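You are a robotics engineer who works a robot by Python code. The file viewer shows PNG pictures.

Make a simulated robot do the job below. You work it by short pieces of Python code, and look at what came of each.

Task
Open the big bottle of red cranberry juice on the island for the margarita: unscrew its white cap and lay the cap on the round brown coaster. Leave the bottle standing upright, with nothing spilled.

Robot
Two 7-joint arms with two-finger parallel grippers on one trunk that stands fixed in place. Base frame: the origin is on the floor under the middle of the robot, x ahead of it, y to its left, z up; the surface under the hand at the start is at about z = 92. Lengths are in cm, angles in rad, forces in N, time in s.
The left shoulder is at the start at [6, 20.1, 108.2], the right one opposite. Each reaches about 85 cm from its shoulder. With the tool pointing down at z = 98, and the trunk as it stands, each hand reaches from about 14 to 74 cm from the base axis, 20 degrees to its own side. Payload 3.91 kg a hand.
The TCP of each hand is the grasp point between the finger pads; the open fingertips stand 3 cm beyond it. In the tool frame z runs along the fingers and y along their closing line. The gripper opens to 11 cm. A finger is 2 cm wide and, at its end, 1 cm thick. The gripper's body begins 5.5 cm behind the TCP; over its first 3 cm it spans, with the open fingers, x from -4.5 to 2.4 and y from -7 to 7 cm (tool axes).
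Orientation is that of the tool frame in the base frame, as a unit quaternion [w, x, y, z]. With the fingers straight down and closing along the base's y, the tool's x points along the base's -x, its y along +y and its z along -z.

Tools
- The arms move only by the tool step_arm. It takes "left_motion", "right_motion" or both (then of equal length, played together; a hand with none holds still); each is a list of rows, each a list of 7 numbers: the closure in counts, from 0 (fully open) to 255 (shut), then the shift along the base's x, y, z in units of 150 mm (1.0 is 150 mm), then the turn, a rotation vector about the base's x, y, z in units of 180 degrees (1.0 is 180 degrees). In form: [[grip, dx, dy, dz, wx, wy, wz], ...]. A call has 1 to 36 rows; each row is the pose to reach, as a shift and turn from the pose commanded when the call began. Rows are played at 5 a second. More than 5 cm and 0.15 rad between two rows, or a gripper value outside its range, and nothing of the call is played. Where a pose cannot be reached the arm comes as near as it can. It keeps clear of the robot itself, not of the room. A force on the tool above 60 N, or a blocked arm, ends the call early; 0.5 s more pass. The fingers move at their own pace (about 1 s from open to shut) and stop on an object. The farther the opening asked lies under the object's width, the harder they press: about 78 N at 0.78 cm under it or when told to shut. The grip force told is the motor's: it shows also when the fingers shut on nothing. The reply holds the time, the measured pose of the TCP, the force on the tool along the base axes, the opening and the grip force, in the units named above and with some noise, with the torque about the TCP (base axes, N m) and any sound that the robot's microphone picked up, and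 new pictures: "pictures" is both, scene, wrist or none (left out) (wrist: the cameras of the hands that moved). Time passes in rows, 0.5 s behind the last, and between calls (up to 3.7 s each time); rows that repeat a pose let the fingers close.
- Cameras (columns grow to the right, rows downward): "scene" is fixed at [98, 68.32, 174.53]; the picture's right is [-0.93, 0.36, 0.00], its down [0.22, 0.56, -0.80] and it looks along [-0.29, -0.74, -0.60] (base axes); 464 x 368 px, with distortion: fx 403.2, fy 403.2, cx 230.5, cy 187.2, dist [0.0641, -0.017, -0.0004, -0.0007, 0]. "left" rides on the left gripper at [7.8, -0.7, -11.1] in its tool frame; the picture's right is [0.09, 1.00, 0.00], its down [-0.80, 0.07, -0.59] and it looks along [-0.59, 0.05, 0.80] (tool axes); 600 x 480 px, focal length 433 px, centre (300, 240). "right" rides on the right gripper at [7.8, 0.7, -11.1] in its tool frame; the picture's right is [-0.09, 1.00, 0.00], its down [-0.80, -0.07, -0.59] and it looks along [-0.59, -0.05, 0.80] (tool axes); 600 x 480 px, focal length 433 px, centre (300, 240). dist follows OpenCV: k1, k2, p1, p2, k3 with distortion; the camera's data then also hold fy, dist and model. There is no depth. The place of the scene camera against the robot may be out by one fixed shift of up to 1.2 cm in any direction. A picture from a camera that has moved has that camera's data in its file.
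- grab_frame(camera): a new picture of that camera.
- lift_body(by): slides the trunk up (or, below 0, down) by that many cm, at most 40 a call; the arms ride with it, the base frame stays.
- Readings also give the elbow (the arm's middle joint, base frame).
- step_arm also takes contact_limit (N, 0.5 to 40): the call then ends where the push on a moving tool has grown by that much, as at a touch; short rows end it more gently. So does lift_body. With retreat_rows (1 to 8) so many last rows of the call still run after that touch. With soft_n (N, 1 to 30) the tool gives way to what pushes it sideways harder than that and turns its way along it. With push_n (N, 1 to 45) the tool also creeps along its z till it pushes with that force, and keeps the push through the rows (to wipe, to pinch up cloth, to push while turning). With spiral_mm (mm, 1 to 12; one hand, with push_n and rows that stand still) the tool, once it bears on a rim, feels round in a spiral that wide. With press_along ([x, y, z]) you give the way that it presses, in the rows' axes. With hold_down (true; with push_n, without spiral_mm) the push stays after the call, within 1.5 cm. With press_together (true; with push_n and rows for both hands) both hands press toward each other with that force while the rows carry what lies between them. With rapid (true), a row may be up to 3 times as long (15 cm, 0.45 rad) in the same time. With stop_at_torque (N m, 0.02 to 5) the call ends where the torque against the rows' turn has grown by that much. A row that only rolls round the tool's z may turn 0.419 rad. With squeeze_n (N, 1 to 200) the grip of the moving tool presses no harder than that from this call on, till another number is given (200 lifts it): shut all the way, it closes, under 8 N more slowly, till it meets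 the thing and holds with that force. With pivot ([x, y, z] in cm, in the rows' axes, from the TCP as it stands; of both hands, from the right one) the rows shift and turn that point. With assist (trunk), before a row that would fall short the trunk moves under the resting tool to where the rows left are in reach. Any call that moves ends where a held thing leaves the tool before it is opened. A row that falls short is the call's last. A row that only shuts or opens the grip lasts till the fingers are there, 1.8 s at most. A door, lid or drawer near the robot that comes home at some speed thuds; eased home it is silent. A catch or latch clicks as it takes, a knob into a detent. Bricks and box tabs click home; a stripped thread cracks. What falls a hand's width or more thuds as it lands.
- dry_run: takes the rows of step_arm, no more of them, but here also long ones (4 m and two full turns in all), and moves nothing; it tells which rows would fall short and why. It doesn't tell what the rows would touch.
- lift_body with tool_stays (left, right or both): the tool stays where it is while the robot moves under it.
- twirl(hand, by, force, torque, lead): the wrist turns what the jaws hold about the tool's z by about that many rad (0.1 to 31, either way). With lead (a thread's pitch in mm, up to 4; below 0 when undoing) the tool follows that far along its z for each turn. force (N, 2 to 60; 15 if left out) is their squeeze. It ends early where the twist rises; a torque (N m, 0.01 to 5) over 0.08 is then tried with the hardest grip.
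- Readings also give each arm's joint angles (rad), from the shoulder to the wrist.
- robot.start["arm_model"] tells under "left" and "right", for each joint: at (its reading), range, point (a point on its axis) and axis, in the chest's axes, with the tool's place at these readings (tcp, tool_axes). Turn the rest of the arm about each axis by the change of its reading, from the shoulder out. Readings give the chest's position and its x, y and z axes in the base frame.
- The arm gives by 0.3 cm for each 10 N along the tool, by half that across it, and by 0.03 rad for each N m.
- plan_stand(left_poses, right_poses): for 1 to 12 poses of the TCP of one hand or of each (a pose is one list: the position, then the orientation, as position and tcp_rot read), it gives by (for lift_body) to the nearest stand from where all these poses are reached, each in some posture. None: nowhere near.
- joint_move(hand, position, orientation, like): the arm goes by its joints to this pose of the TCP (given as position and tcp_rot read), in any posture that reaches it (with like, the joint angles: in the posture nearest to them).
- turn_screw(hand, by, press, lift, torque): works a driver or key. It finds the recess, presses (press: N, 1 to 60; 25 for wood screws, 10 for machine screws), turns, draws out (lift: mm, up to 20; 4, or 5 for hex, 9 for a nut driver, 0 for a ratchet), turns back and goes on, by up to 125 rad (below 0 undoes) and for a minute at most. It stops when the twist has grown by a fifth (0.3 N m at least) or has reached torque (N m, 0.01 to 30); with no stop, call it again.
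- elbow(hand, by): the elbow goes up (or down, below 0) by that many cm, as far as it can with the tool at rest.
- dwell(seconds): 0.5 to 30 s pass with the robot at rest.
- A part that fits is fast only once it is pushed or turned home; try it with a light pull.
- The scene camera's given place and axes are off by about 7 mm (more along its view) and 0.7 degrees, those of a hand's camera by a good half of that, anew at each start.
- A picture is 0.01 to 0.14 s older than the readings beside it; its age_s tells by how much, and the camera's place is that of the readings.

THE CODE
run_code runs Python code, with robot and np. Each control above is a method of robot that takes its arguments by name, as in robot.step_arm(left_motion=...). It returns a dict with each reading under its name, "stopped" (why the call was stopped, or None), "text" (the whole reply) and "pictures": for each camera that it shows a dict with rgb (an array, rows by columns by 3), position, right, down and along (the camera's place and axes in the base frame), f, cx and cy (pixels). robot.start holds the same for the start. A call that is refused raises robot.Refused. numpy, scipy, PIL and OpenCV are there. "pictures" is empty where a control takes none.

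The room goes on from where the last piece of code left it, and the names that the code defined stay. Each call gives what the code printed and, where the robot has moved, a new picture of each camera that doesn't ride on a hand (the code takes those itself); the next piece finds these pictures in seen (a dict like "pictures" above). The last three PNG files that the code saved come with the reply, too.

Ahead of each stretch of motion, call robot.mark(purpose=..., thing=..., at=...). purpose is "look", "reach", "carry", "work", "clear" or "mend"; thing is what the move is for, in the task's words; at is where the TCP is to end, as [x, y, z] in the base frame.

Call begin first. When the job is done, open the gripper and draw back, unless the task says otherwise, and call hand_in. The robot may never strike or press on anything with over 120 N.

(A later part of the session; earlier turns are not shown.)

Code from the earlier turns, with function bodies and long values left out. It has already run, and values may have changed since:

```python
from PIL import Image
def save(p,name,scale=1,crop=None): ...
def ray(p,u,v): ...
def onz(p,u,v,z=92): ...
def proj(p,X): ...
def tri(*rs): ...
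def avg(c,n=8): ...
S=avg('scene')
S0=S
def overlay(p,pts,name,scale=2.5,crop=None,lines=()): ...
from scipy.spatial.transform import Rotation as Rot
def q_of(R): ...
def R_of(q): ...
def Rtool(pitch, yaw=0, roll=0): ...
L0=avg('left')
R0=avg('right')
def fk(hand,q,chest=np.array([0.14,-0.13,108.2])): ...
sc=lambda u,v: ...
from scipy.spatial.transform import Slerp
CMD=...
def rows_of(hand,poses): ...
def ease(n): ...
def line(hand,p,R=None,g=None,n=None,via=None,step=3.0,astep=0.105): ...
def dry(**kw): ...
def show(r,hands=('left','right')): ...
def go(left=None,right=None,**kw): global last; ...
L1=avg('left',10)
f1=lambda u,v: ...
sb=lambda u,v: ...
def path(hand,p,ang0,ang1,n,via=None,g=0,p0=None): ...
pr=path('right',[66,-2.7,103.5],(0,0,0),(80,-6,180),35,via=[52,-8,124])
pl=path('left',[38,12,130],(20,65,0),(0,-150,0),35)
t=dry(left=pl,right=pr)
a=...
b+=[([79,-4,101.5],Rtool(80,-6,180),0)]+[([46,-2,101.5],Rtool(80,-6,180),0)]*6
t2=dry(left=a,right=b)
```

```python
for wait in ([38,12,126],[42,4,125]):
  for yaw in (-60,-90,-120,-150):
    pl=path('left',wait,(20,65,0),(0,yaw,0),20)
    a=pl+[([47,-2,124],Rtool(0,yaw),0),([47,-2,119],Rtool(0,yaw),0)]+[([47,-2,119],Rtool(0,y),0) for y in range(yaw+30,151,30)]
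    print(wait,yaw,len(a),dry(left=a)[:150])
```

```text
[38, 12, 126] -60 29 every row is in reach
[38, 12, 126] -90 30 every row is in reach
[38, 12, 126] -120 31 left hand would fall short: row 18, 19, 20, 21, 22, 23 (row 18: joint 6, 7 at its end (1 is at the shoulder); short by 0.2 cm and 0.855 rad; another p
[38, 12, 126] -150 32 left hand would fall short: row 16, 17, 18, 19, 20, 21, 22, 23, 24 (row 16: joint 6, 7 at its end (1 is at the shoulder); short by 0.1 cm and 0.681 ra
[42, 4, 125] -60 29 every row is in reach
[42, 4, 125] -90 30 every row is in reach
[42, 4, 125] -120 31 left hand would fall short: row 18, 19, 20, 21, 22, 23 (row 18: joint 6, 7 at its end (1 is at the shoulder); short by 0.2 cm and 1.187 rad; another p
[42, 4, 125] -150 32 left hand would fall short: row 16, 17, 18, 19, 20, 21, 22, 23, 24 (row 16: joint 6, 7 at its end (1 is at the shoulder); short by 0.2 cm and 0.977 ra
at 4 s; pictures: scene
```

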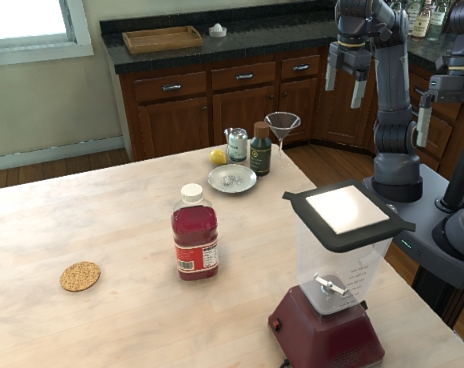

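```python
pr=path('right',[66,-2.7,103.5],(0,0,0),(80,-6,180),33,via=[52,-8,124])
pl=path('left',[42,6,127],(20,65,0),(0,-90,0),33)
t=dry(left=pl,right=pr); print(t)
a=pl[2::3]; b=pr[2::3]
a+=[a[-1],a[-1],([47,-2,125],Rtool(0,-90),0),([47,-2,119],Rtool(0,-90),0),([47,-2,119],Rtool(0,-30),0),([47,-2,119],Rtool(0,60),0),([47,-2,119],Rtool(0,150),0)]
b+=[([79,-4,101.5],Rtool(80,-6,180),0)]+[([46,-2,101.5],Rtool(80,-6,180),0)]*6
t2=dry(left=a,right=b); print(t2)
if 'short' not in t+t2:
    robot.mark(purpose='reach',thing='big bottle of red cranberry juice',at=[79,-4,101.5])
    r=go(left=pl,right=pr); R1=avg('right',6); save(R1,'r.png',2,(0,0,600,330))
```

```text
every row is in reach
every row is in reach
stopped: None t 11.7
left position=[41.8, 5.93, 127.19] tcp_rot=[0.001, 0.706, 0.709, -0.001] ft_force=[-0.6, -0.6, -0.2] ft_torque=[-0.04, 0.02, 0.0] grip_width=11.01 gripper_force=0.0 joint angles=[-1.063, 0.473, -0.695, 1.122, -0.024, 1.784, -1.168] elbow=[13.28, 17.68, 140.85]
right position=[65.76, -2.74, 103.69] tcp_rot=[0.035, 0.765, -0.042, 0.642] ft_force=[0.0, 0.0, -0.4] ft_torque=[0.01, 0.0, -0.02] grip_width=10.96 gripper_force=0.2 joint angles=[-0.951, 1.154, -0.777, 1.653, 0.799, -0.642, 2.99] elbow=[23.8, -0.9, 129.57]
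left joints allow a turn about the tool's z of: [1.92, -4.363]
right joints allow a turn about the tool's z of: [2.094, -6.283]
chest position: [0.13, 0.09, 108.24]
at 12 s; pictures: scene, r.png
```

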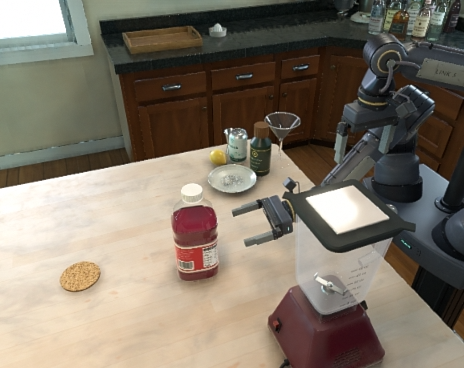

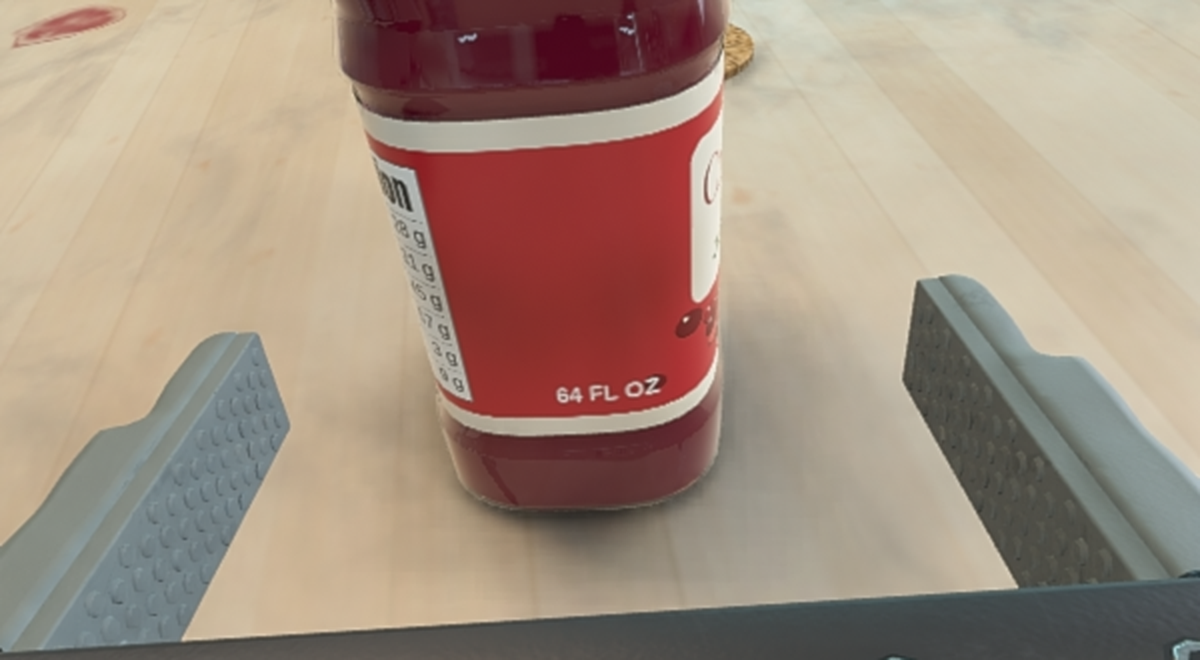

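```python
def pose(r,h): return np.array(r[h+'_position']),R_of(r[h+'_tcp_rot'])
p,R=pose(last,'right')
tips=[p+R@np.array([a,b,3]) for a in(1,-1) for b in(-5.48,5.48)]
print(proj(R1,np.array(tips))*2+1)
def rrect(c,yaw,a,b,rad,z):
    pts=[]
    for k,(sx,sy) in enumerate([(1,1),(-1,1),(-1,-1),(1,-1)]):
        for t in np.linspace(k*np.pi/2,(k+1)*np.pi/2,10): pts.append([sx*(a-rad)+rad*np.cos(t),sy*(b-rad)+rad*np.sin(t),0])
    pts.append(pts[0]); return Rot.from_euler('z',yaw,degrees=True).apply(pts)+[c[0],c[1],z]
def circ(c,rad): return np.array([[c[0]+rad*np.cos(t),c[1]+rad*np.sin(t),c[2]] for t in np.linspace(0,2*np.pi,49)])
def onx(p,u,v,x):
    o,d=ray(p,u,v); return o+d*(x-o[0])/d[0]
for uv,x in [((352,92),77.3),((724,52),76.4),((437,398),77.3),((719,355),76.4)]: print(onx(R1,uv[0]/2,uv[1]/2,x))
for uv in [(520,510),(590,512),(650,506)]: print(onz(R1,uv[0]/2,uv[1]/2,92.3))
for uv in [(450,121),(530,119),(620,111)]: print(onz(R1,uv[0]/2,uv[1]/2,104.5))
print('coaster edge',onz(R1,754/2,46/2,92.4),'stain',onz(R1,35,13))
c=(79.9,-4.3)
Ls=[rrect(c,-6,5.5,4.6,2.3,z) for z in (92.5,95,104.5)]+[circ([*c,118.2],2.5),circ([108.76,-12.3,92.4],4.86)]
overlay(R1,tips,'r.png',2,(0,0,600,330),Ls); overlay(S0,[],'s.png',7,(150,170,250,295),Ls)
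```

```text
[[291.57 344.08]
 [907.45 294.76]
 [322.36 436.22]
 [894.47 393.77]]
[ 77.3    1.47 105.4 ]
[ 76.4   -7.12 105.48]
[77.3   1.59 95.98]
[76.4  -7.11 96.77]
[75.47 -0.34 92.3 ]
[74.93 -2.6  92.3 ]
[74.79 -4.55 92.3 ]
[ 77.11  -0.63 104.5 ]
[ 76.6   -2.53 104.5 ]
[ 76.35  -4.65 104.5 ]
coaster edge [110.59 -16.9   92.4 ] stain [134.56  32.24  92.  ]
at 12 s; pictures: r.png, s.png
```

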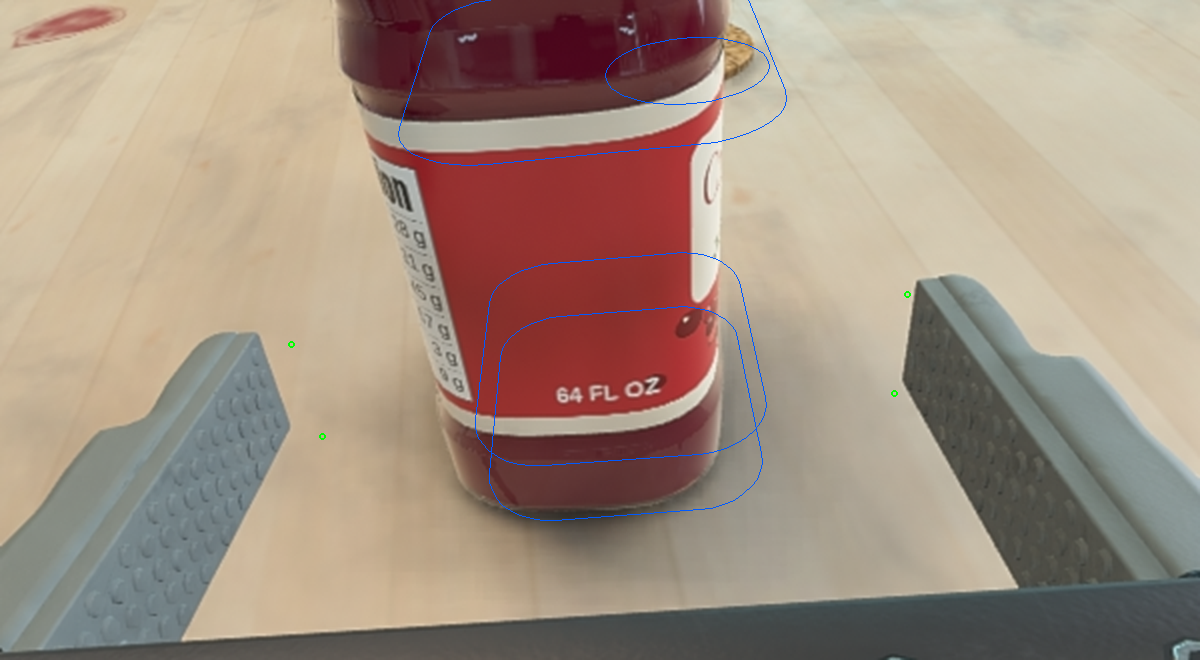

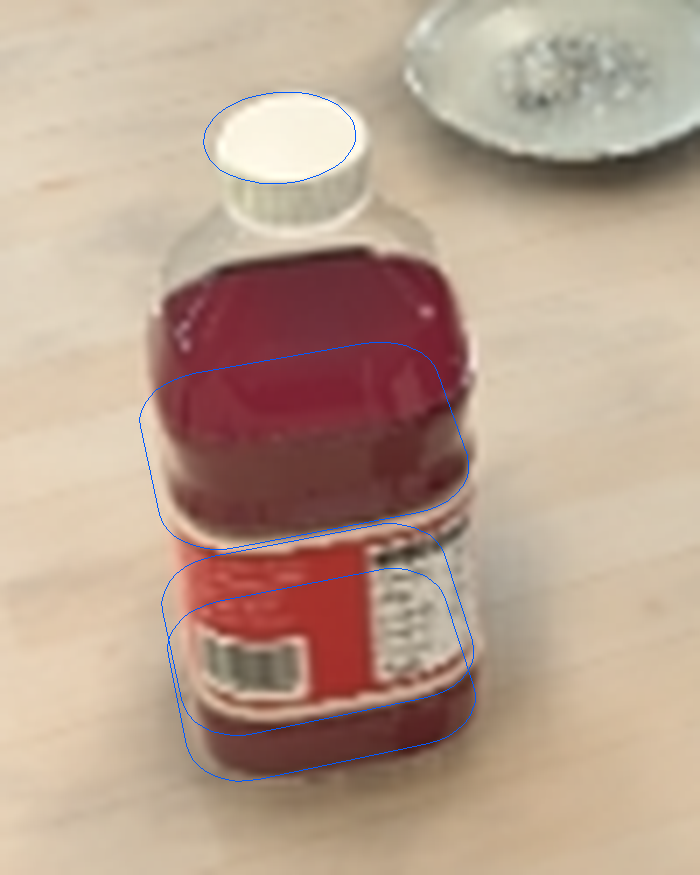

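```python
GB=np.array([78.4,-3.3,101.3]); RB=Rtool(80,-7,180)
robot.mark(purpose='reach',thing='big bottle of red cranberry juice',at=list(GB))
ps=line('right',GB,RB,via=[68,-1.7,102],n=8)
print(dry(right=ps))
r=go(right=ps,contact_limit=8)
R2=avg('right',3); save(R2,'r.png',1.5,(0,0,600,330))
if not r['stopped']:
    r=go(right=[(GB,RB,255)]*2,squeeze_n=55); R3=avg('right',3); save(R3,'r2.png',1.5,(0,0,600,330))
```

```text
every row is in reach
stopped: None t 17.4
right position=[78.06, -3.27, 101.34] tcp_rot=[0.037, 0.765, -0.045, 0.641] ft_force=[-0.5, -0.3, 0.3] ft_torque=[0.0, -0.02, -0.02] grip_width=10.96 gripper_force=0.1 joint angles=[-0.578, 1.288, -0.534, 1.101, 0.927, -0.548, 2.585] elbow=[33.13, -6.76, 123.25]
right joints allow a turn about the tool's z of: [2.094, -6.283]
chest position: [0.17, 0.08, 108.24]
stopped: None t 19.2
right position=[78.28, -3.08, 101.34] tcp_rot=[0.04, 0.766, -0.048, 0.64] ft_force=[-2.0, 1.5, 0.1] ft_torque=[0.01, -0.03, 0.02] grip_width=8.95 gripper_force=46.5 joint angles=[-0.579, 1.29, -0.536, 1.094, 0.953, -0.548, 2.562] elbow=[33.22, -6.89, 123.06]
right joints allow a turn about the tool's z of: [2.094, -6.283]
chest position: [0.15, 0.1, 108.24]
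at 19 s; pictures: scene, r.png, r2.png
```

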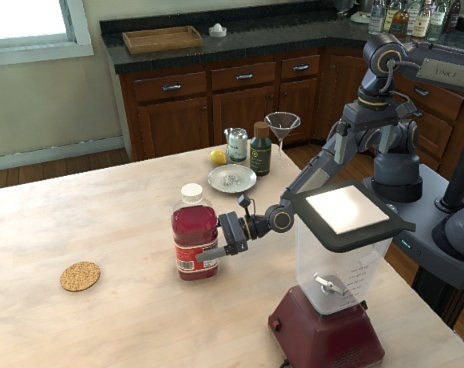

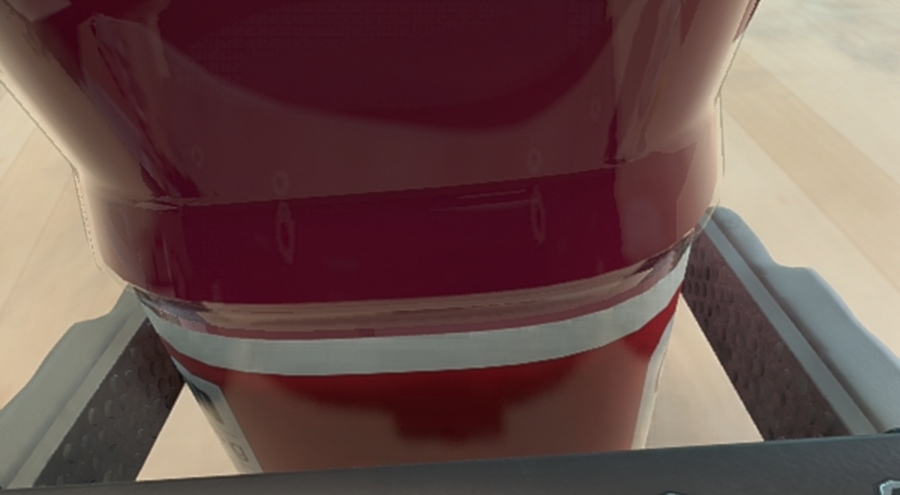

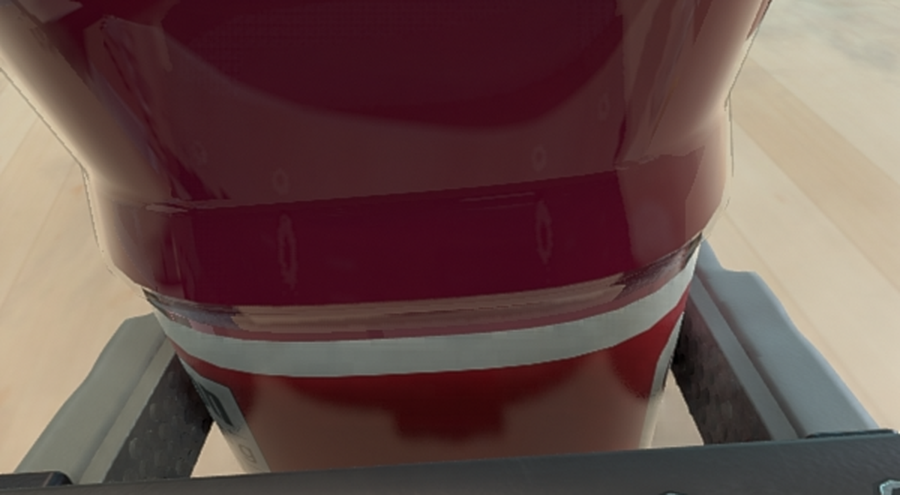

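```python
CMD['right'][0]=CMD['right'][0]+[-0.22,0.02,0.12]; CMD['left'][0]=CMD['left'][0]+[-0.12,0,0.17]
GB=CMD['right'][0].copy()
HB=np.array([45.5,-1.8,GB[2]])
def hop(a,b,R,h,n,g=255,R2=None):
    out=[]; sl=Slerp([0,1],Rot.from_matrix([R,R if R2 is None else R2]))
    for t in np.arange(1,n+1)/n:
        u=np.clip((t-0.08)/0.84,0,1); s=u*u*(3-2*u)
        w=min(1,t/0.22,(1-t)/0.25); w=w*w*(3-2*w)
        out.append((a+(b-a)*s+[0,0,h*w],sl(s).as_matrix(),g))
    return out
ps=hop(GB,HB,RB,2.2,24)
t=dry(right=ps); print(t)
if 'short' not in t:
    robot.mark(purpose='carry',thing='big bottle of red cranberry juice',at=list(HB))
    r=go(right=ps); show(r,['left'])
    S1=avg('scene'); L2=avg('left',4); R4=avg('right',2)
    save(S1,'s.png',4,(260,60,464,260)); save(L2,'l.png',2,(0,0,600,330)); save(R4,'r.png',1.5,(0,0,600,330))
```

```text
every row is in reach
stopped: None t 24.3
right position=[45.66, -1.91, 101.38] tcp_rot=[0.041, 0.767, -0.048, 0.639] ft_force=[0.4, -0.3, -15.4] ft_torque=[0.05, 0.33, -0.01] grip_width=8.95 gripper_force=47.4 joint angles=[-1.065, 0.937, -0.332, 2.234, 1.007, -1.22, 2.936] elbow=[19.15, -4.56, 135.45]
right joints allow a turn about the tool's z of: [0.873, -3.316]
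chest position: [0.23, -0.03, 108.13]
stopped: None t 24.3
left position=[41.84, 5.93, 127.17] tcp_rot=[0.001, 0.706, 0.708, 0.0] ft_force=[-0.2, 0.6, -0.5] ft_torque=[0.02, 0.04, -0.03] grip_width=11.01 gripper_force=0.1 joint angles=[-1.063, 0.471, -0.695, 1.127, -0.026, 1.782, -1.168] elbow=[13.35, 18.02, 141.15]
right joints allow a turn about the tool's z of: [0.873, -3.316]
chest position: [0.23, -0.03, 108.13]
at 24 s; pictures: scene, s.png, l.png, r.png
```

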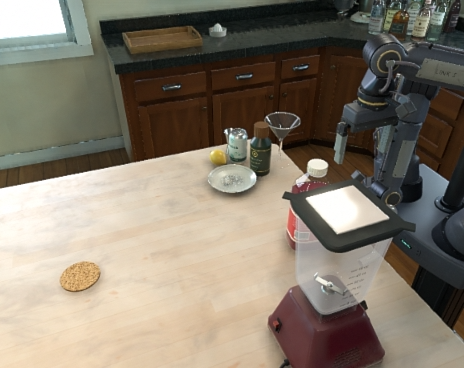

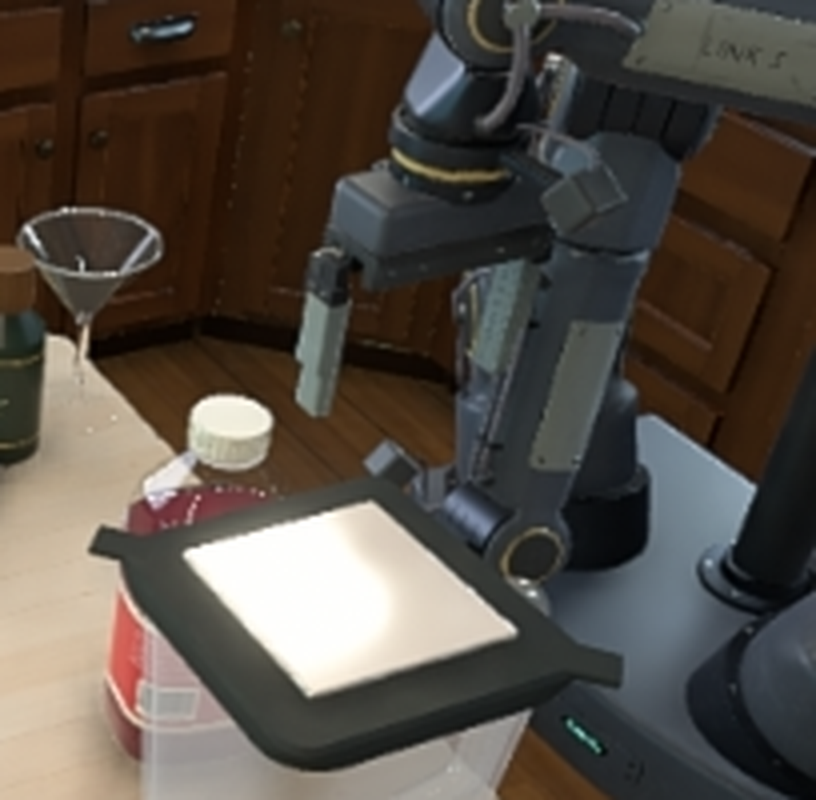

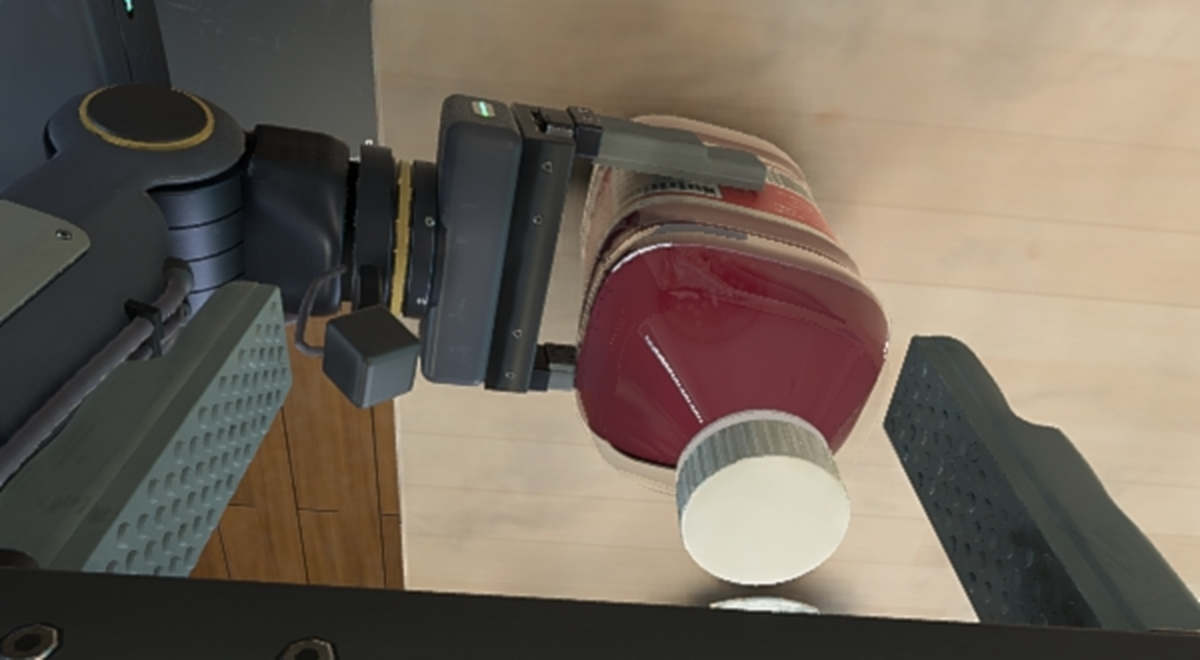

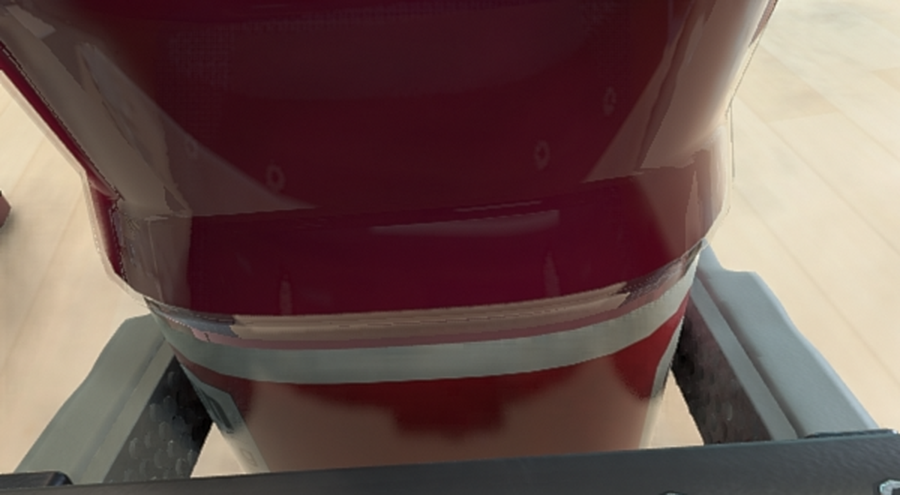

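```python
p,R=pose(last,'left')
tips=[p+R@np.array([a,b,3]) for a in(1,-1) for b in(-5.5,5.5)]
print(proj(L2,np.array(tips))*2+1, 'seen (279,288),(912,337),(292,382),(884,425)')
def fitcirc(P):
    P=np.array(P); A=np.c_[2*P[:,:2],np.ones(len(P))]; s=np.linalg.lstsq(A,(P[:,:2]**2).sum(1),rcond=None)[0]; return s[:2],np.sqrt(s[2]+s[0]**2+s[1]**2)
uvs=[(681,520),(700,562),(755,585),(815,565),(850,510),(825,470),(770,454),(710,473)]
for z in (117,117.5,118,118.5,119):
    print(z,fitcirc([onz(L2,u/2-.5,v/2-.5,z) for u,v in uvs]),onz(S1,260+232/4-.5,60+417/4-.5,z),onz(S0,*sb(335,157),z)+HB-GB)
p,R=pose(last,'right')
print(proj(L2,np.array([p+R@np.array([1,-5.47,3])]))*2+1)
overlay(L2,[p+R@np.array([a,b,3]) for a in (1,-1) for b in (-4.5,-5.5)],'l.png',5,(260,40,460,300))
```

```text
[[293.14 290.  ]
 [904.72 340.58]
 [305.95 388.3 ]
 [874.48 432.06]] seen (279,288),(912,337),(292,382),(884,425)
117 (array([47.94, -3.19]), np.float64(2.6571886601220016)) [ 45.79  -4.26 117.  ] [ 46.43  -4.19 117.  ]
117.5 (array([47.78, -2.8 ]), np.float64(2.595104812922273)) [ 46.25  -3.63 117.5 ] [ 46.59  -3.55 117.5 ]
118 (array([47.63, -2.4 ]), np.float64(2.533020965723715)) [ 46.7  -3.  118. ] [ 46.76  -2.91 118.  ]
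118.5 (array([47.47, -2.01]), np.float64(2.470937118524355)) [ 47.15  -2.37 118.5 ] [ 46.92  -2.26 118.5 ]
119 (array([47.31, -1.61]), np.float64(2.4088532713252637)) [ 47.61  -1.74 119.  ] [ 47.09  -1.62 119.  ]
[[775.86 177.62]]
at 24 s; pictures: l.png
```

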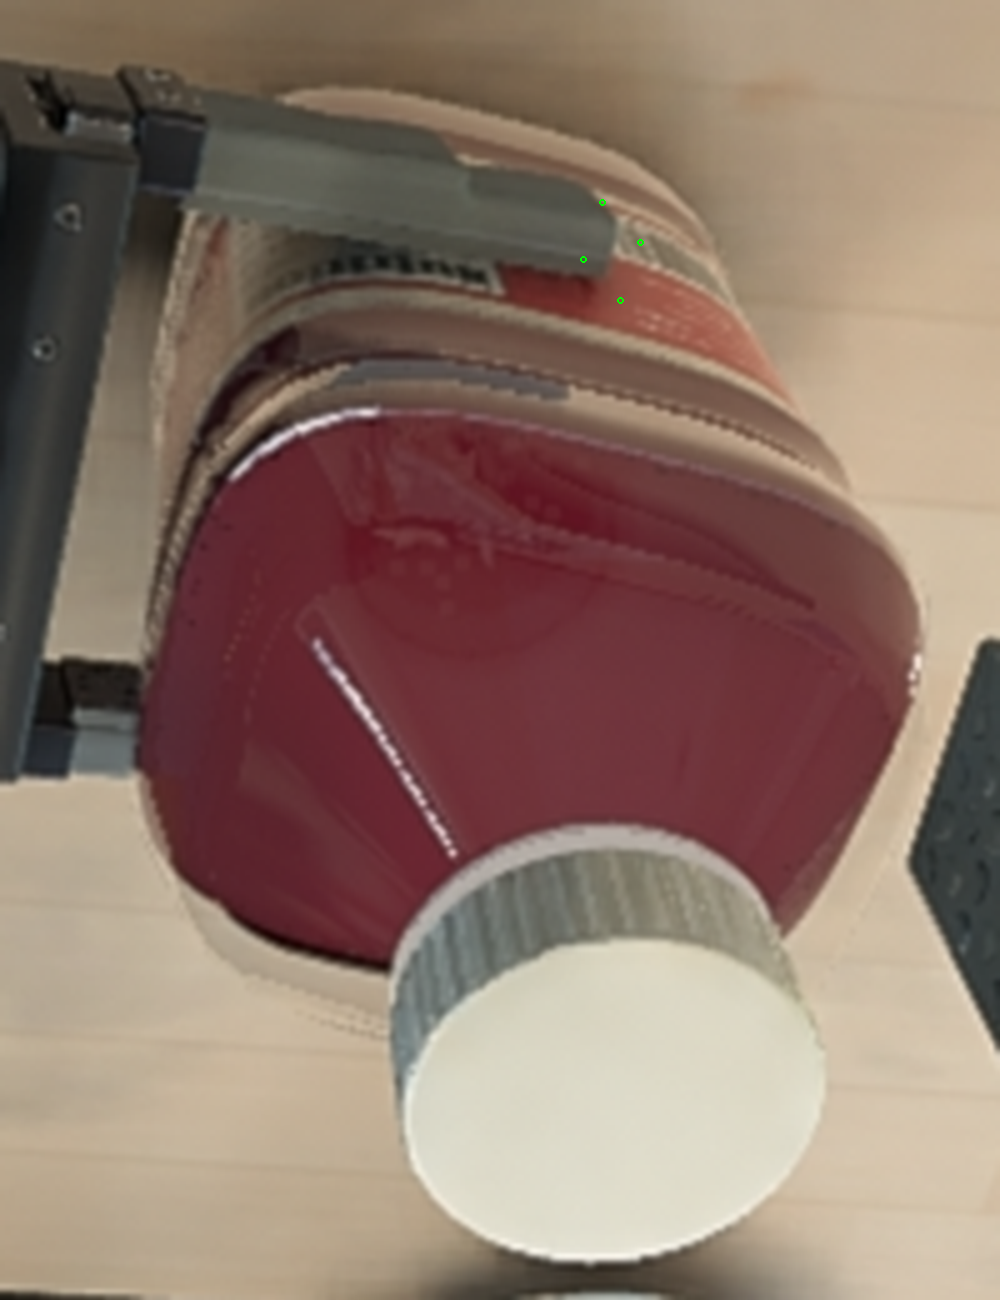

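```python
robot.mark(purpose='reach',thing='white cap',at=[47.3,-2.1,119.6])
pl=line('left',[47.3,-2.1,123],g=75,via=[47,-1.6,127],n=7)
pr=line('right',HB+[0,0,-0.25],n=7)
t=dry(left=pl,right=pr); print(t)
r=go(left=pl,right=pr)
L3=avg('left',4); save(L3,'l.png',3,(120,80,480,330))
def capfit(p,z,thr=None):
    g=p['rgb'].astype(np.uint8); return g
overlay(L3,[],'l.png',4,(170,100,430,330),[circ([47.3,-2.1,118.5],2.47),circ([47.3,-2.1,116.3],2.47)])
```

```text
every row is in reach
stopped: None t 26.1
left position=[47.23, -2.11, 122.75] tcp_rot=[0.0, 0.706, 0.708, -0.003] ft_force=[-0.3, 0.0, -0.5] ft_torque=[-0.01, 0.0, 0.02] grip_width=7.78 gripper_force=0.1 joint angles=[-0.965, 0.747, -0.649, 0.911, 0.108, 1.747, -1.133] elbow=[19.3, 11.01, 138.04]
right position=[45.59, -1.95, 101.33] tcp_rot=[0.04, 0.765, -0.048, 0.641] ft_force=[2.5, 0.1, -8.7] ft_torque=[0.0, 0.28, -0.01] grip_width=8.95 gripper_force=47.0 joint angles=[-1.065, 0.941, -0.33, 2.236, 1.007, -1.229, 2.941] elbow=[19.39, -4.49, 135.09]
left joints allow a turn about the tool's z of: [2.094, -1.396]
right joints allow a turn about the tool's z of: [0.873, -3.316]
chest position: [0.24, -0.06, 108.1]
at 26 s; pictures: scene, l.png
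```

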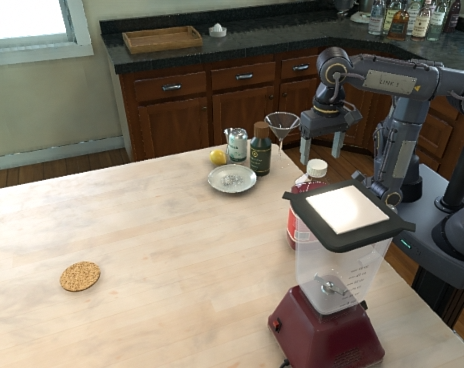

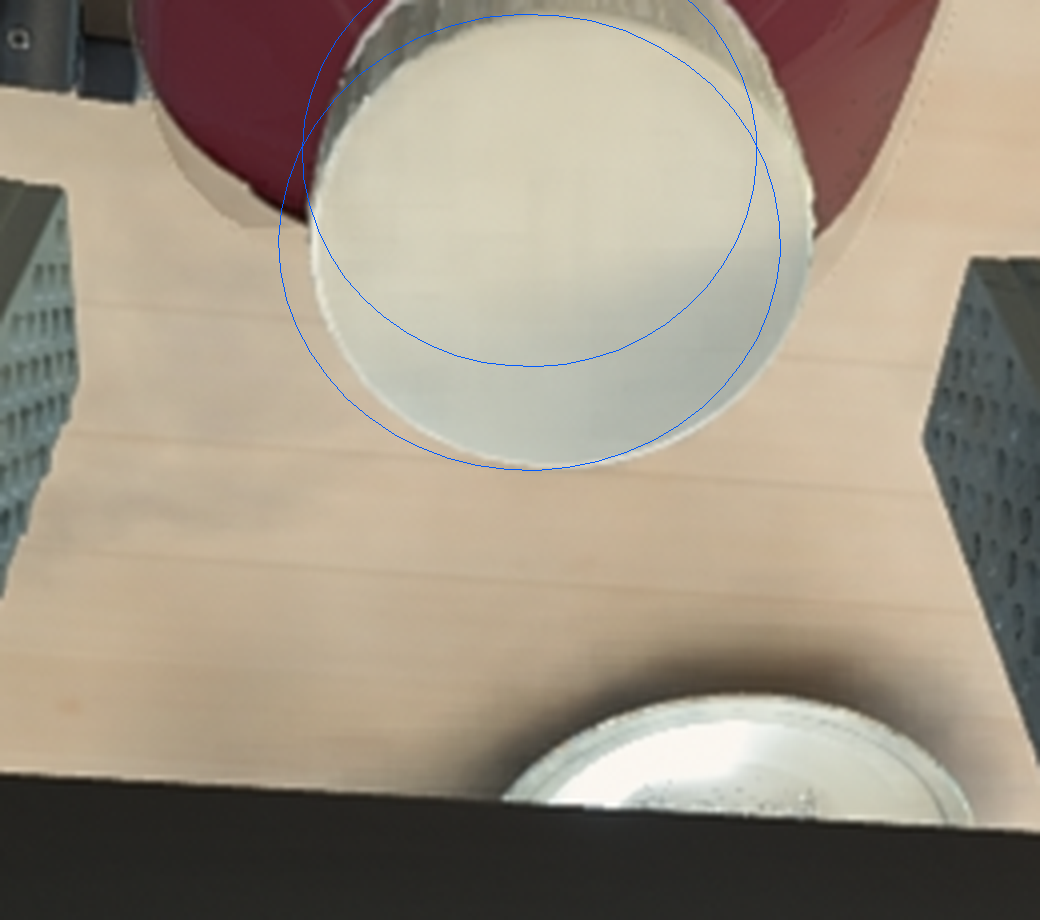

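```python
CAP=np.array([47.65,-2.18,119.75])
robot.mark(purpose='reach',thing='white cap',at=list(CAP))
pl=line('left',CAP,n=4); pl+= [(CAP,pl[-1][1],255)]
print(dry(left=pl+[(CAP,Rtool(0,y),255) for y in range(-70,171,20)]))
r=go(left=pl,squeeze_n=60); show(r,['right'])
L4=avg('left',3); save(L4,'l.png',3,(120,80,480,330))
```

```text
left hand would fall short: row 15, 16 (row 15: joint 6, 7 at its end (1 is at the shoulder); short by 0.1 cm and 0.279 rad; another posture of the arm reaches the last pose; with assist the robot looks for a place from which the rows are in reach)
stopped: None t 29.0
left position=[47.57, -2.14, 119.59] tcp_rot=[-0.002, 0.707, 0.708, -0.002] ft_force=[-2.3, -0.3, 0.0] ft_torque=[-0.22, 0.07, 0.03] grip_width=4.8 gripper_force=53.9 joint angles=[-0.96, 0.752, -0.637, 1.007, 0.105, 1.648, -1.138] elbow=[19.32, 10.55, 138.09]
left joints allow a turn about the tool's z of: [2.094, -1.047]
chest position: [0.22, -0.07, 108.1]
stopped: None t 29.0
right position=[45.57, -1.96, 101.33] tcp_rot=[0.04, 0.764, -0.048, 0.642] ft_force=[3.5, 0.8, -7.3] ft_torque=[0.01, 0.11, 0.03] grip_width=8.95 gripper_force=46.7 joint angles=[-1.065, 0.942, -0.33, 2.234, 1.007, -1.23, 2.941] elbow=[19.12, -4.34, 135.14]
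left joints allow a turn about the tool's z of: [2.094, -1.047]
chest position: [0.22, -0.07, 108.1]
at 29 s; pictures: scene, l.png
```

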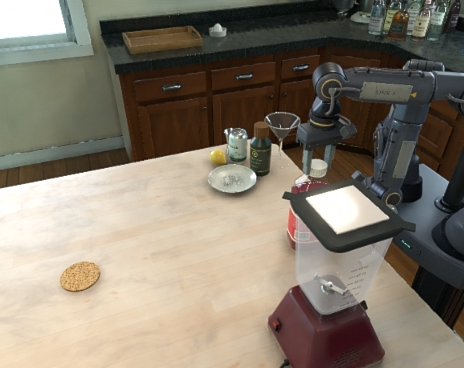

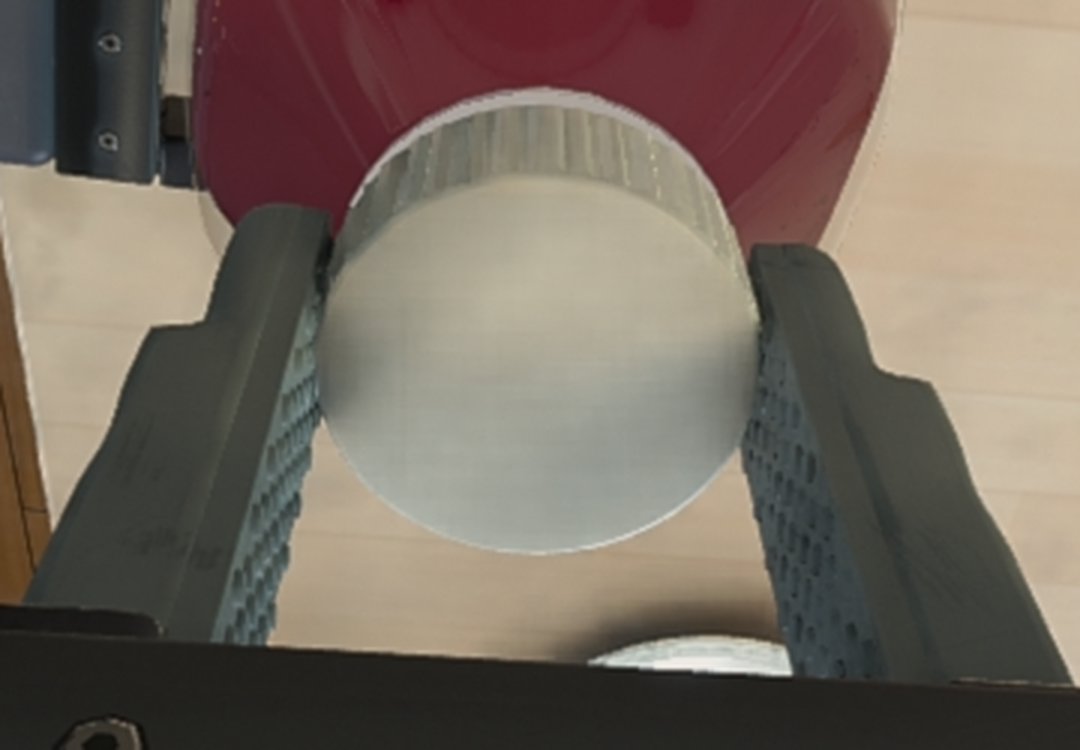

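```python
robot.mark(purpose='work',thing='white cap',at=list(CAP+[0,0,0.2]))
ys=-90+210*ease(18)
pl=[(CAP+[0.03,0,0.35*(y+90)/360],Rtool(0,y),255) for y in ys]
t=dry(left=pl); print(t)
if 'short' not in t:
    r=go(left=pl,stop_at_torque=2.5); show(r,['right'])
    L4=avg('left',3); save(L4,'l.png',2,(0,0,600,330)); S2=avg('scene',4); save(S2,'s.png',7,(275,120,365,230))
```

```text
left hand would fall short: row 14, 15, 16, 17, 18 (row 14: joint 6, 7 at its end (1 is at the shoulder); short by 0.2 cm and 0.593 rad; another posture of the arm reaches the last pose; with assist the robot looks for a place from which the rows are in reach)
at 29 s; pictures: scene
```

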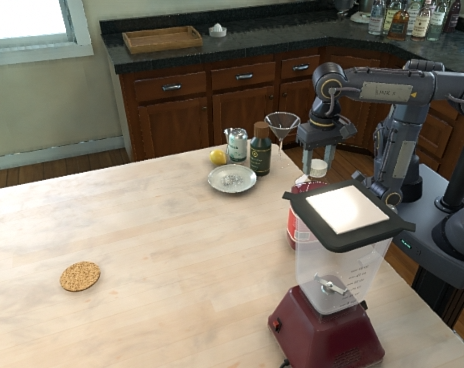

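```python
for end in (30,60,75,90,105,120):
    for n in (18,30):
        ys=-90+(end+90)*ease(n)
        print(end,n,dry(left=[(CAP+[0.03,0,0.35*(y+90)/360],Rtool(0,y),255) for y in ys])[:140])
```

```text
30 18 every row is in reach
30 30 every row is in reach
60 18 every row is in reach
60 30 every row is in reach
75 18 every row is in reach
75 30 every row is in reach
90 18 every row is in reach
90 30 every row is in reach
105 18 left hand would fall short: row 15, 16, 17, 18 (row 15: joint 6, 7 at its end (1 is at the shoulder); short by 0.2 cm and 0.628 rad; another
105 30 left hand would fall short: row 25, 26, 27, 28, 29, 30 (row 25: joint 6, 7 at its end (1 is at the shoulder); short by 0.2 cm and 0.611 rad;
120 18 left hand would fall short: row 14, 15, 16, 17, 18 (row 14: joint 6, 7 at its end (1 is at the shoulder); short by 0.2 cm and 0.593 rad; ano
120 30 left hand would fall short: row 24, 25, 26, 27, 28, 29, 30 (row 24: joint 6, 7 at its end (1 is at the shoulder); short by 0.3 cm and 0.489
at 29 s; pictures: scene
```

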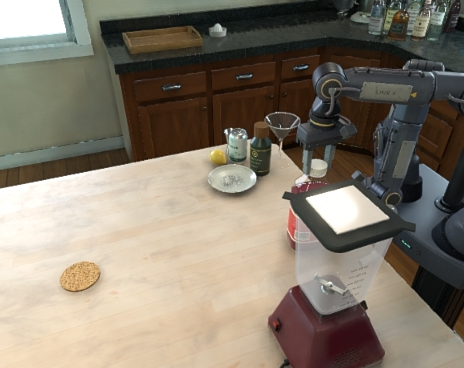

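```python
robot.mark(purpose='work',thing='white cap',at=list(CAP+[0,0,0.2]))
pl=[(CAP+[0.03,0,0.35*(y+90)/360],Rtool(0,y),255) for y in -90+160*ease(16)]
t=dry(left=pl); print(t)
if 'short' not in t:
    r=go(left=pl,stop_at_torque=2.5); show(r,['right'])
    L4=avg('left',3); save(L4,'l.png',2,(0,0,600,330)); S2=avg('scene',4); save(S2,'s.png',7,(275,120,365,230))
```

```text
every row is in reach
stopped: None t 32.8
left position=[47.5, -2.24, 119.85] tcp_rot=[0.002, -0.573, 0.82, -0.002] ft_force=[-1.5, 1.2, -0.1] ft_torque=[0.04, -0.11, -0.06] grip_width=4.8 gripper_force=53.4 joint angles=[-1.073, 0.824, -0.923, 1.009, 0.293, 1.667, 1.538] elbow=[17.69, 7.55, 137.18]
left joints allow a turn about the tool's z of: [4.887, 0.0]
chest position: [0.2, -0.05, 108.08]
stopped: None t 32.8
right position=[45.54, -1.99, 101.32] tcp_rot=[0.039, 0.762, -0.046, 0.644] ft_force=[0.4, 1.2, -5.6] ft_torque=[0.08, 0.09, 0.11] grip_width=8.95 gripper_force=47.0 joint angles=[-1.063, 0.944, -0.332, 2.241, 0.995, -1.236, 2.951] elbow=[19.18, -4.36, 134.92]
left joints allow a turn about the tool's z of: [4.887, 0.0]
chest position: [0.2, -0.05, 108.08]
at 33 s; pictures: scene, l.png, s.png
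```

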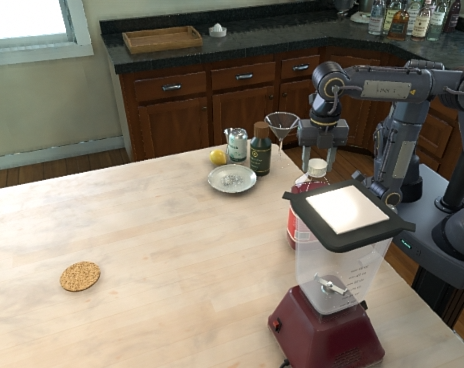

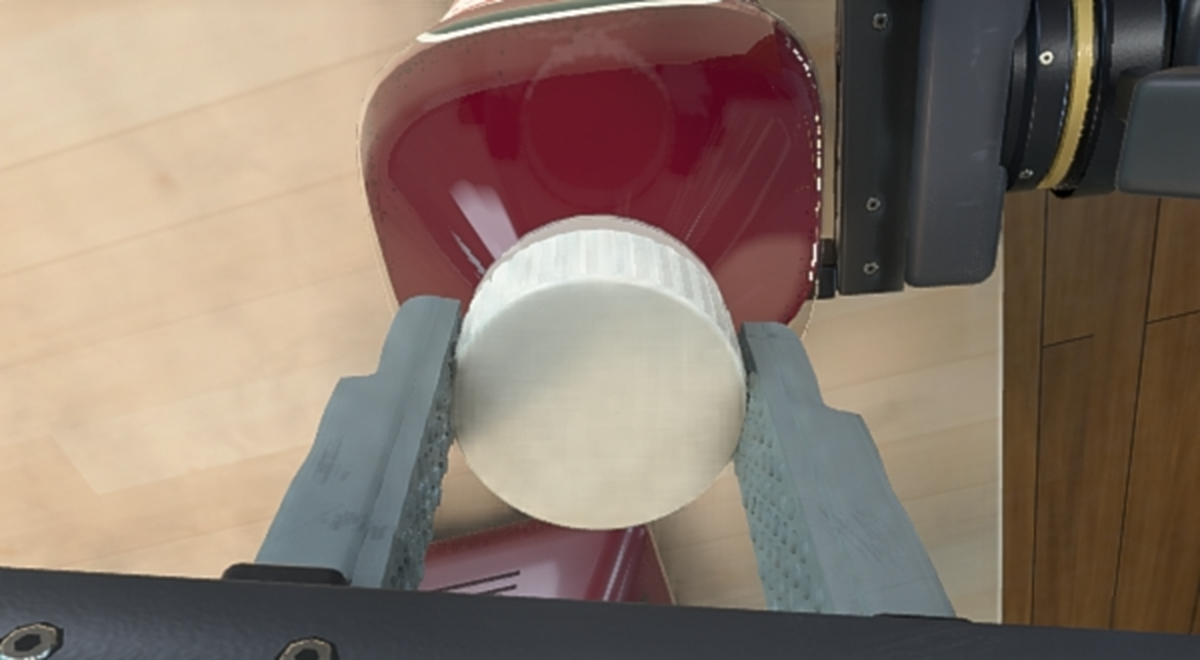

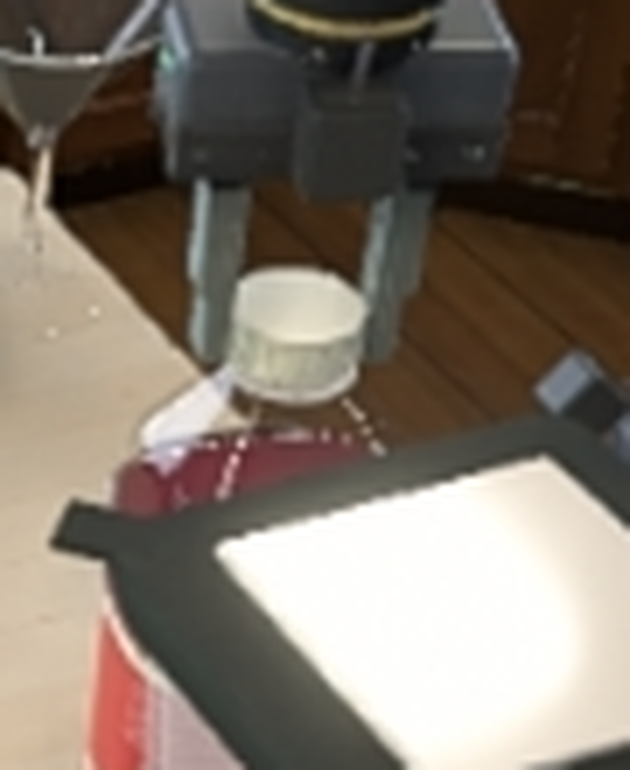

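```python
robot.mark(purpose='work',thing='white cap',at=list(CAP+[0,0,1]))
r=robot.twirl(hand='left',by=-12,force=20,lead=-3.5); last=r; show(r)
L5=avg('left',3); save(L5,'l.png',2,(0,0,600,330)); S2=avg('scene',4); save(S2,'s.png',7,(275,120,365,230))
```

```text
stopped: it has come off its thread and is still held t 46.4
left position=[47.66, -2.16, 120.39] tcp_rot=[-0.002, -0.422, 0.907, -0.002] ft_force=[-0.4, -0.4, 1.5] ft_torque=[-0.01, 0.0, 0.01] grip_width=4.83 gripper_force=16.3 joint angles=[-0.764, 0.693, -0.211, 0.979, -0.152, 1.674, 1.459] elbow=[21.5, 15.12, 137.63]
right position=[45.46, -1.95, 101.3] tcp_rot=[0.039, 0.764, -0.046, 0.642] ft_force=[-0.3, 1.2, -6.9] ft_torque=[0.05, 0.15, 0.03] grip_width=8.95 gripper_force=47.2 joint angles=[-1.065, 0.942, -0.332, 2.239, 1.0, -1.234, 2.946] elbow=[19.42, -4.56, 135.05]
chest position: [0.19, -0.01, 108.15]
fingers rolled: -2.793
strokes: 2
stopped: it has come off its thread and is still held
at 46 s; pictures: scene, l.png, s.png
```

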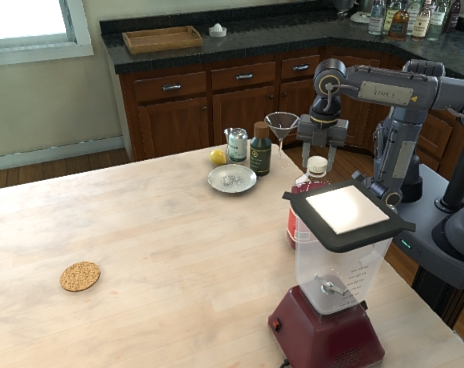

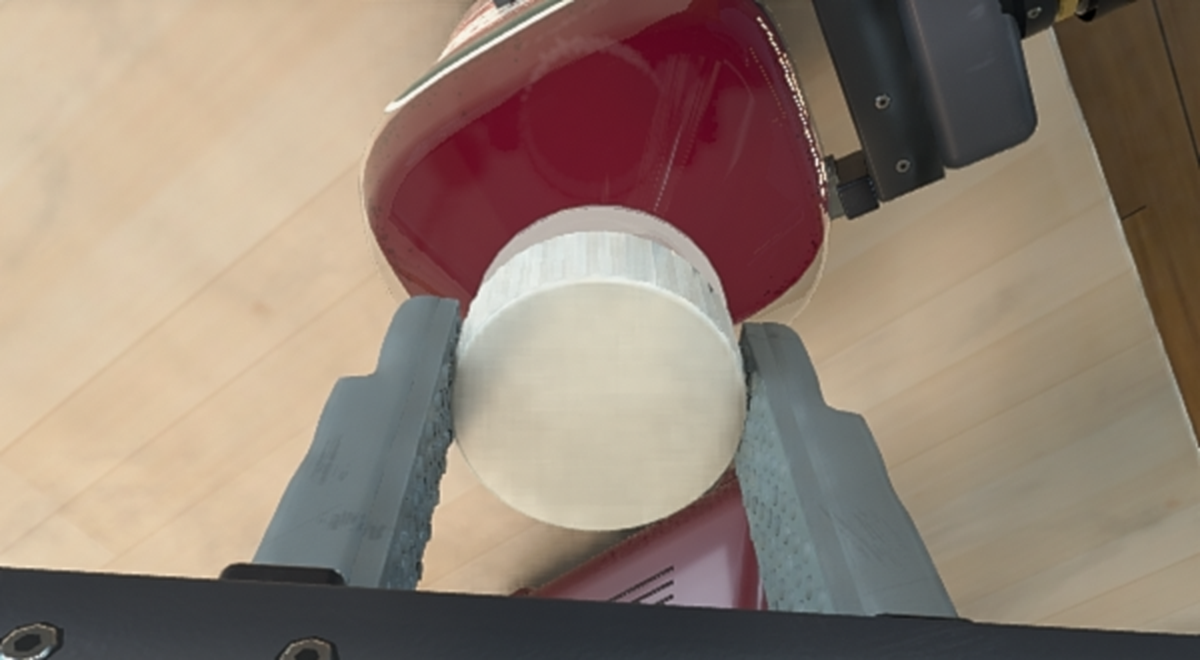

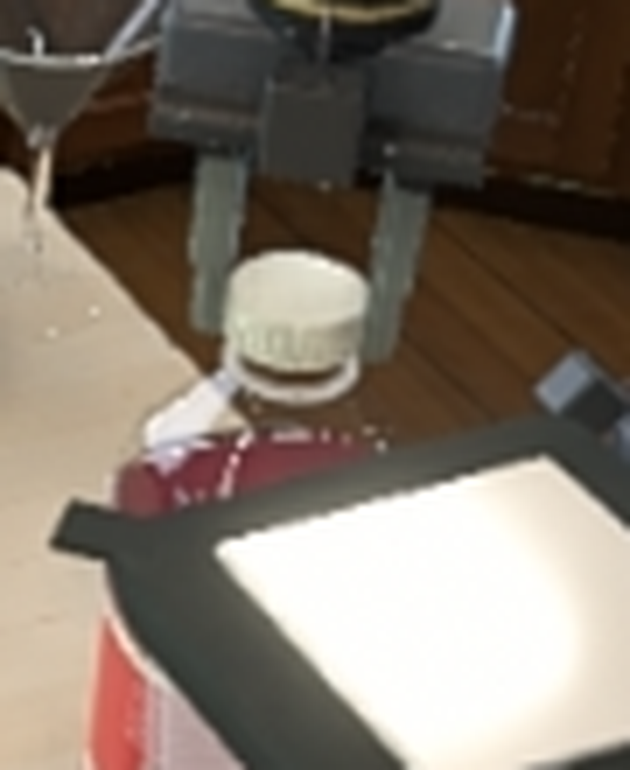

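```python
def sync(h,n=12):
    rs=[robot.grab_frame(camera=h)['pictures'][h] for i in range(1)]
    return rs
p,R=pose(last,'left')
yaw=np.degrees(np.arctan2(R[1,1],R[0,1]))-90; print(yaw)
CMD['left']=[np.array([47.66,-2.17,120.4]),Rtool(0,yaw),255]
robot.mark(purpose='carry',thing='white cap',at=[47.66,-2.17,124.2])
r=go(left=line('left',[47.66,-2.17,124.2],n=5),contact_limit=10)
if not r['stopped']:
    GB2=GB+[0,3.4,-0.3]
    pr=hop(CMD['right'][0],GB2,RB,2.2,30)
    pl=line('left',[39,15,123],Rtool(0,60),n=14,via=[46,6,126]); pl+=[pl[-1]]*16
    t=dry(left=pl,right=pr); print(t)
    if 'short' not in t:
        robot.mark(purpose='carry',thing='big bottle of red cranberry juice',at=list(GB2))
        r=go(left=pl,right=pr)
        S2=avg('scene',4); save(S2,'s.png',6,(150,170,290,305))
```

```text
49.9025982638866
stopped: None t 48.4
left position=[47.57, -2.16, 124.13] tcp_rot=[-0.003, -0.422, 0.906, -0.002] ft_force=[-0.1, -0.7, 0.6] ft_torque=[0.02, 0.02, 0.02] grip_width=4.82 gripper_force=50.7 joint angles=[-0.771, 0.717, -0.209, 0.826, -0.15, 1.806, 1.449] elbow=[21.93, 14.47, 137.55]
left joints allow a turn about the tool's z of: [4.712, -1.745]
chest position: [0.19, -0.01, 108.15]
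every row is in reach
stopped: None t 54.6
left position=[38.9, 14.98, 123.04] tcp_rot=[0.0, -0.503, 0.865, 0.0] ft_force=[-0.5, -0.3, -0.2] ft_torque=[0.02, -0.01, 0.0] grip_width=4.82 gripper_force=51.0 joint angles=[-0.735, 0.173, -0.3, 1.464, -0.267, 1.658, 1.484] elbow=[10.39, 27.98, 140.98]
right position=[78.19, 0.05, 101.21] tcp_rot=[0.04, 0.764, -0.047, 0.642] ft_force=[1.0, 0.1, -9.3] ft_torque=[0.05, 0.33, 0.04] grip_width=8.95 gripper_force=46.8 joint angles=[-0.579, 1.318, -0.449, 1.028, 1.035, -0.599, 2.424] elbow=[33.55, -6.31, 122.43]
left joints allow a turn about the tool's z of: [4.538, -1.571]
right joints allow a turn about the tool's z of: [1.92, -5.76]
chest position: [0.39, 0.05, 108.29]
at 55 s; pictures: scene, s.png
```

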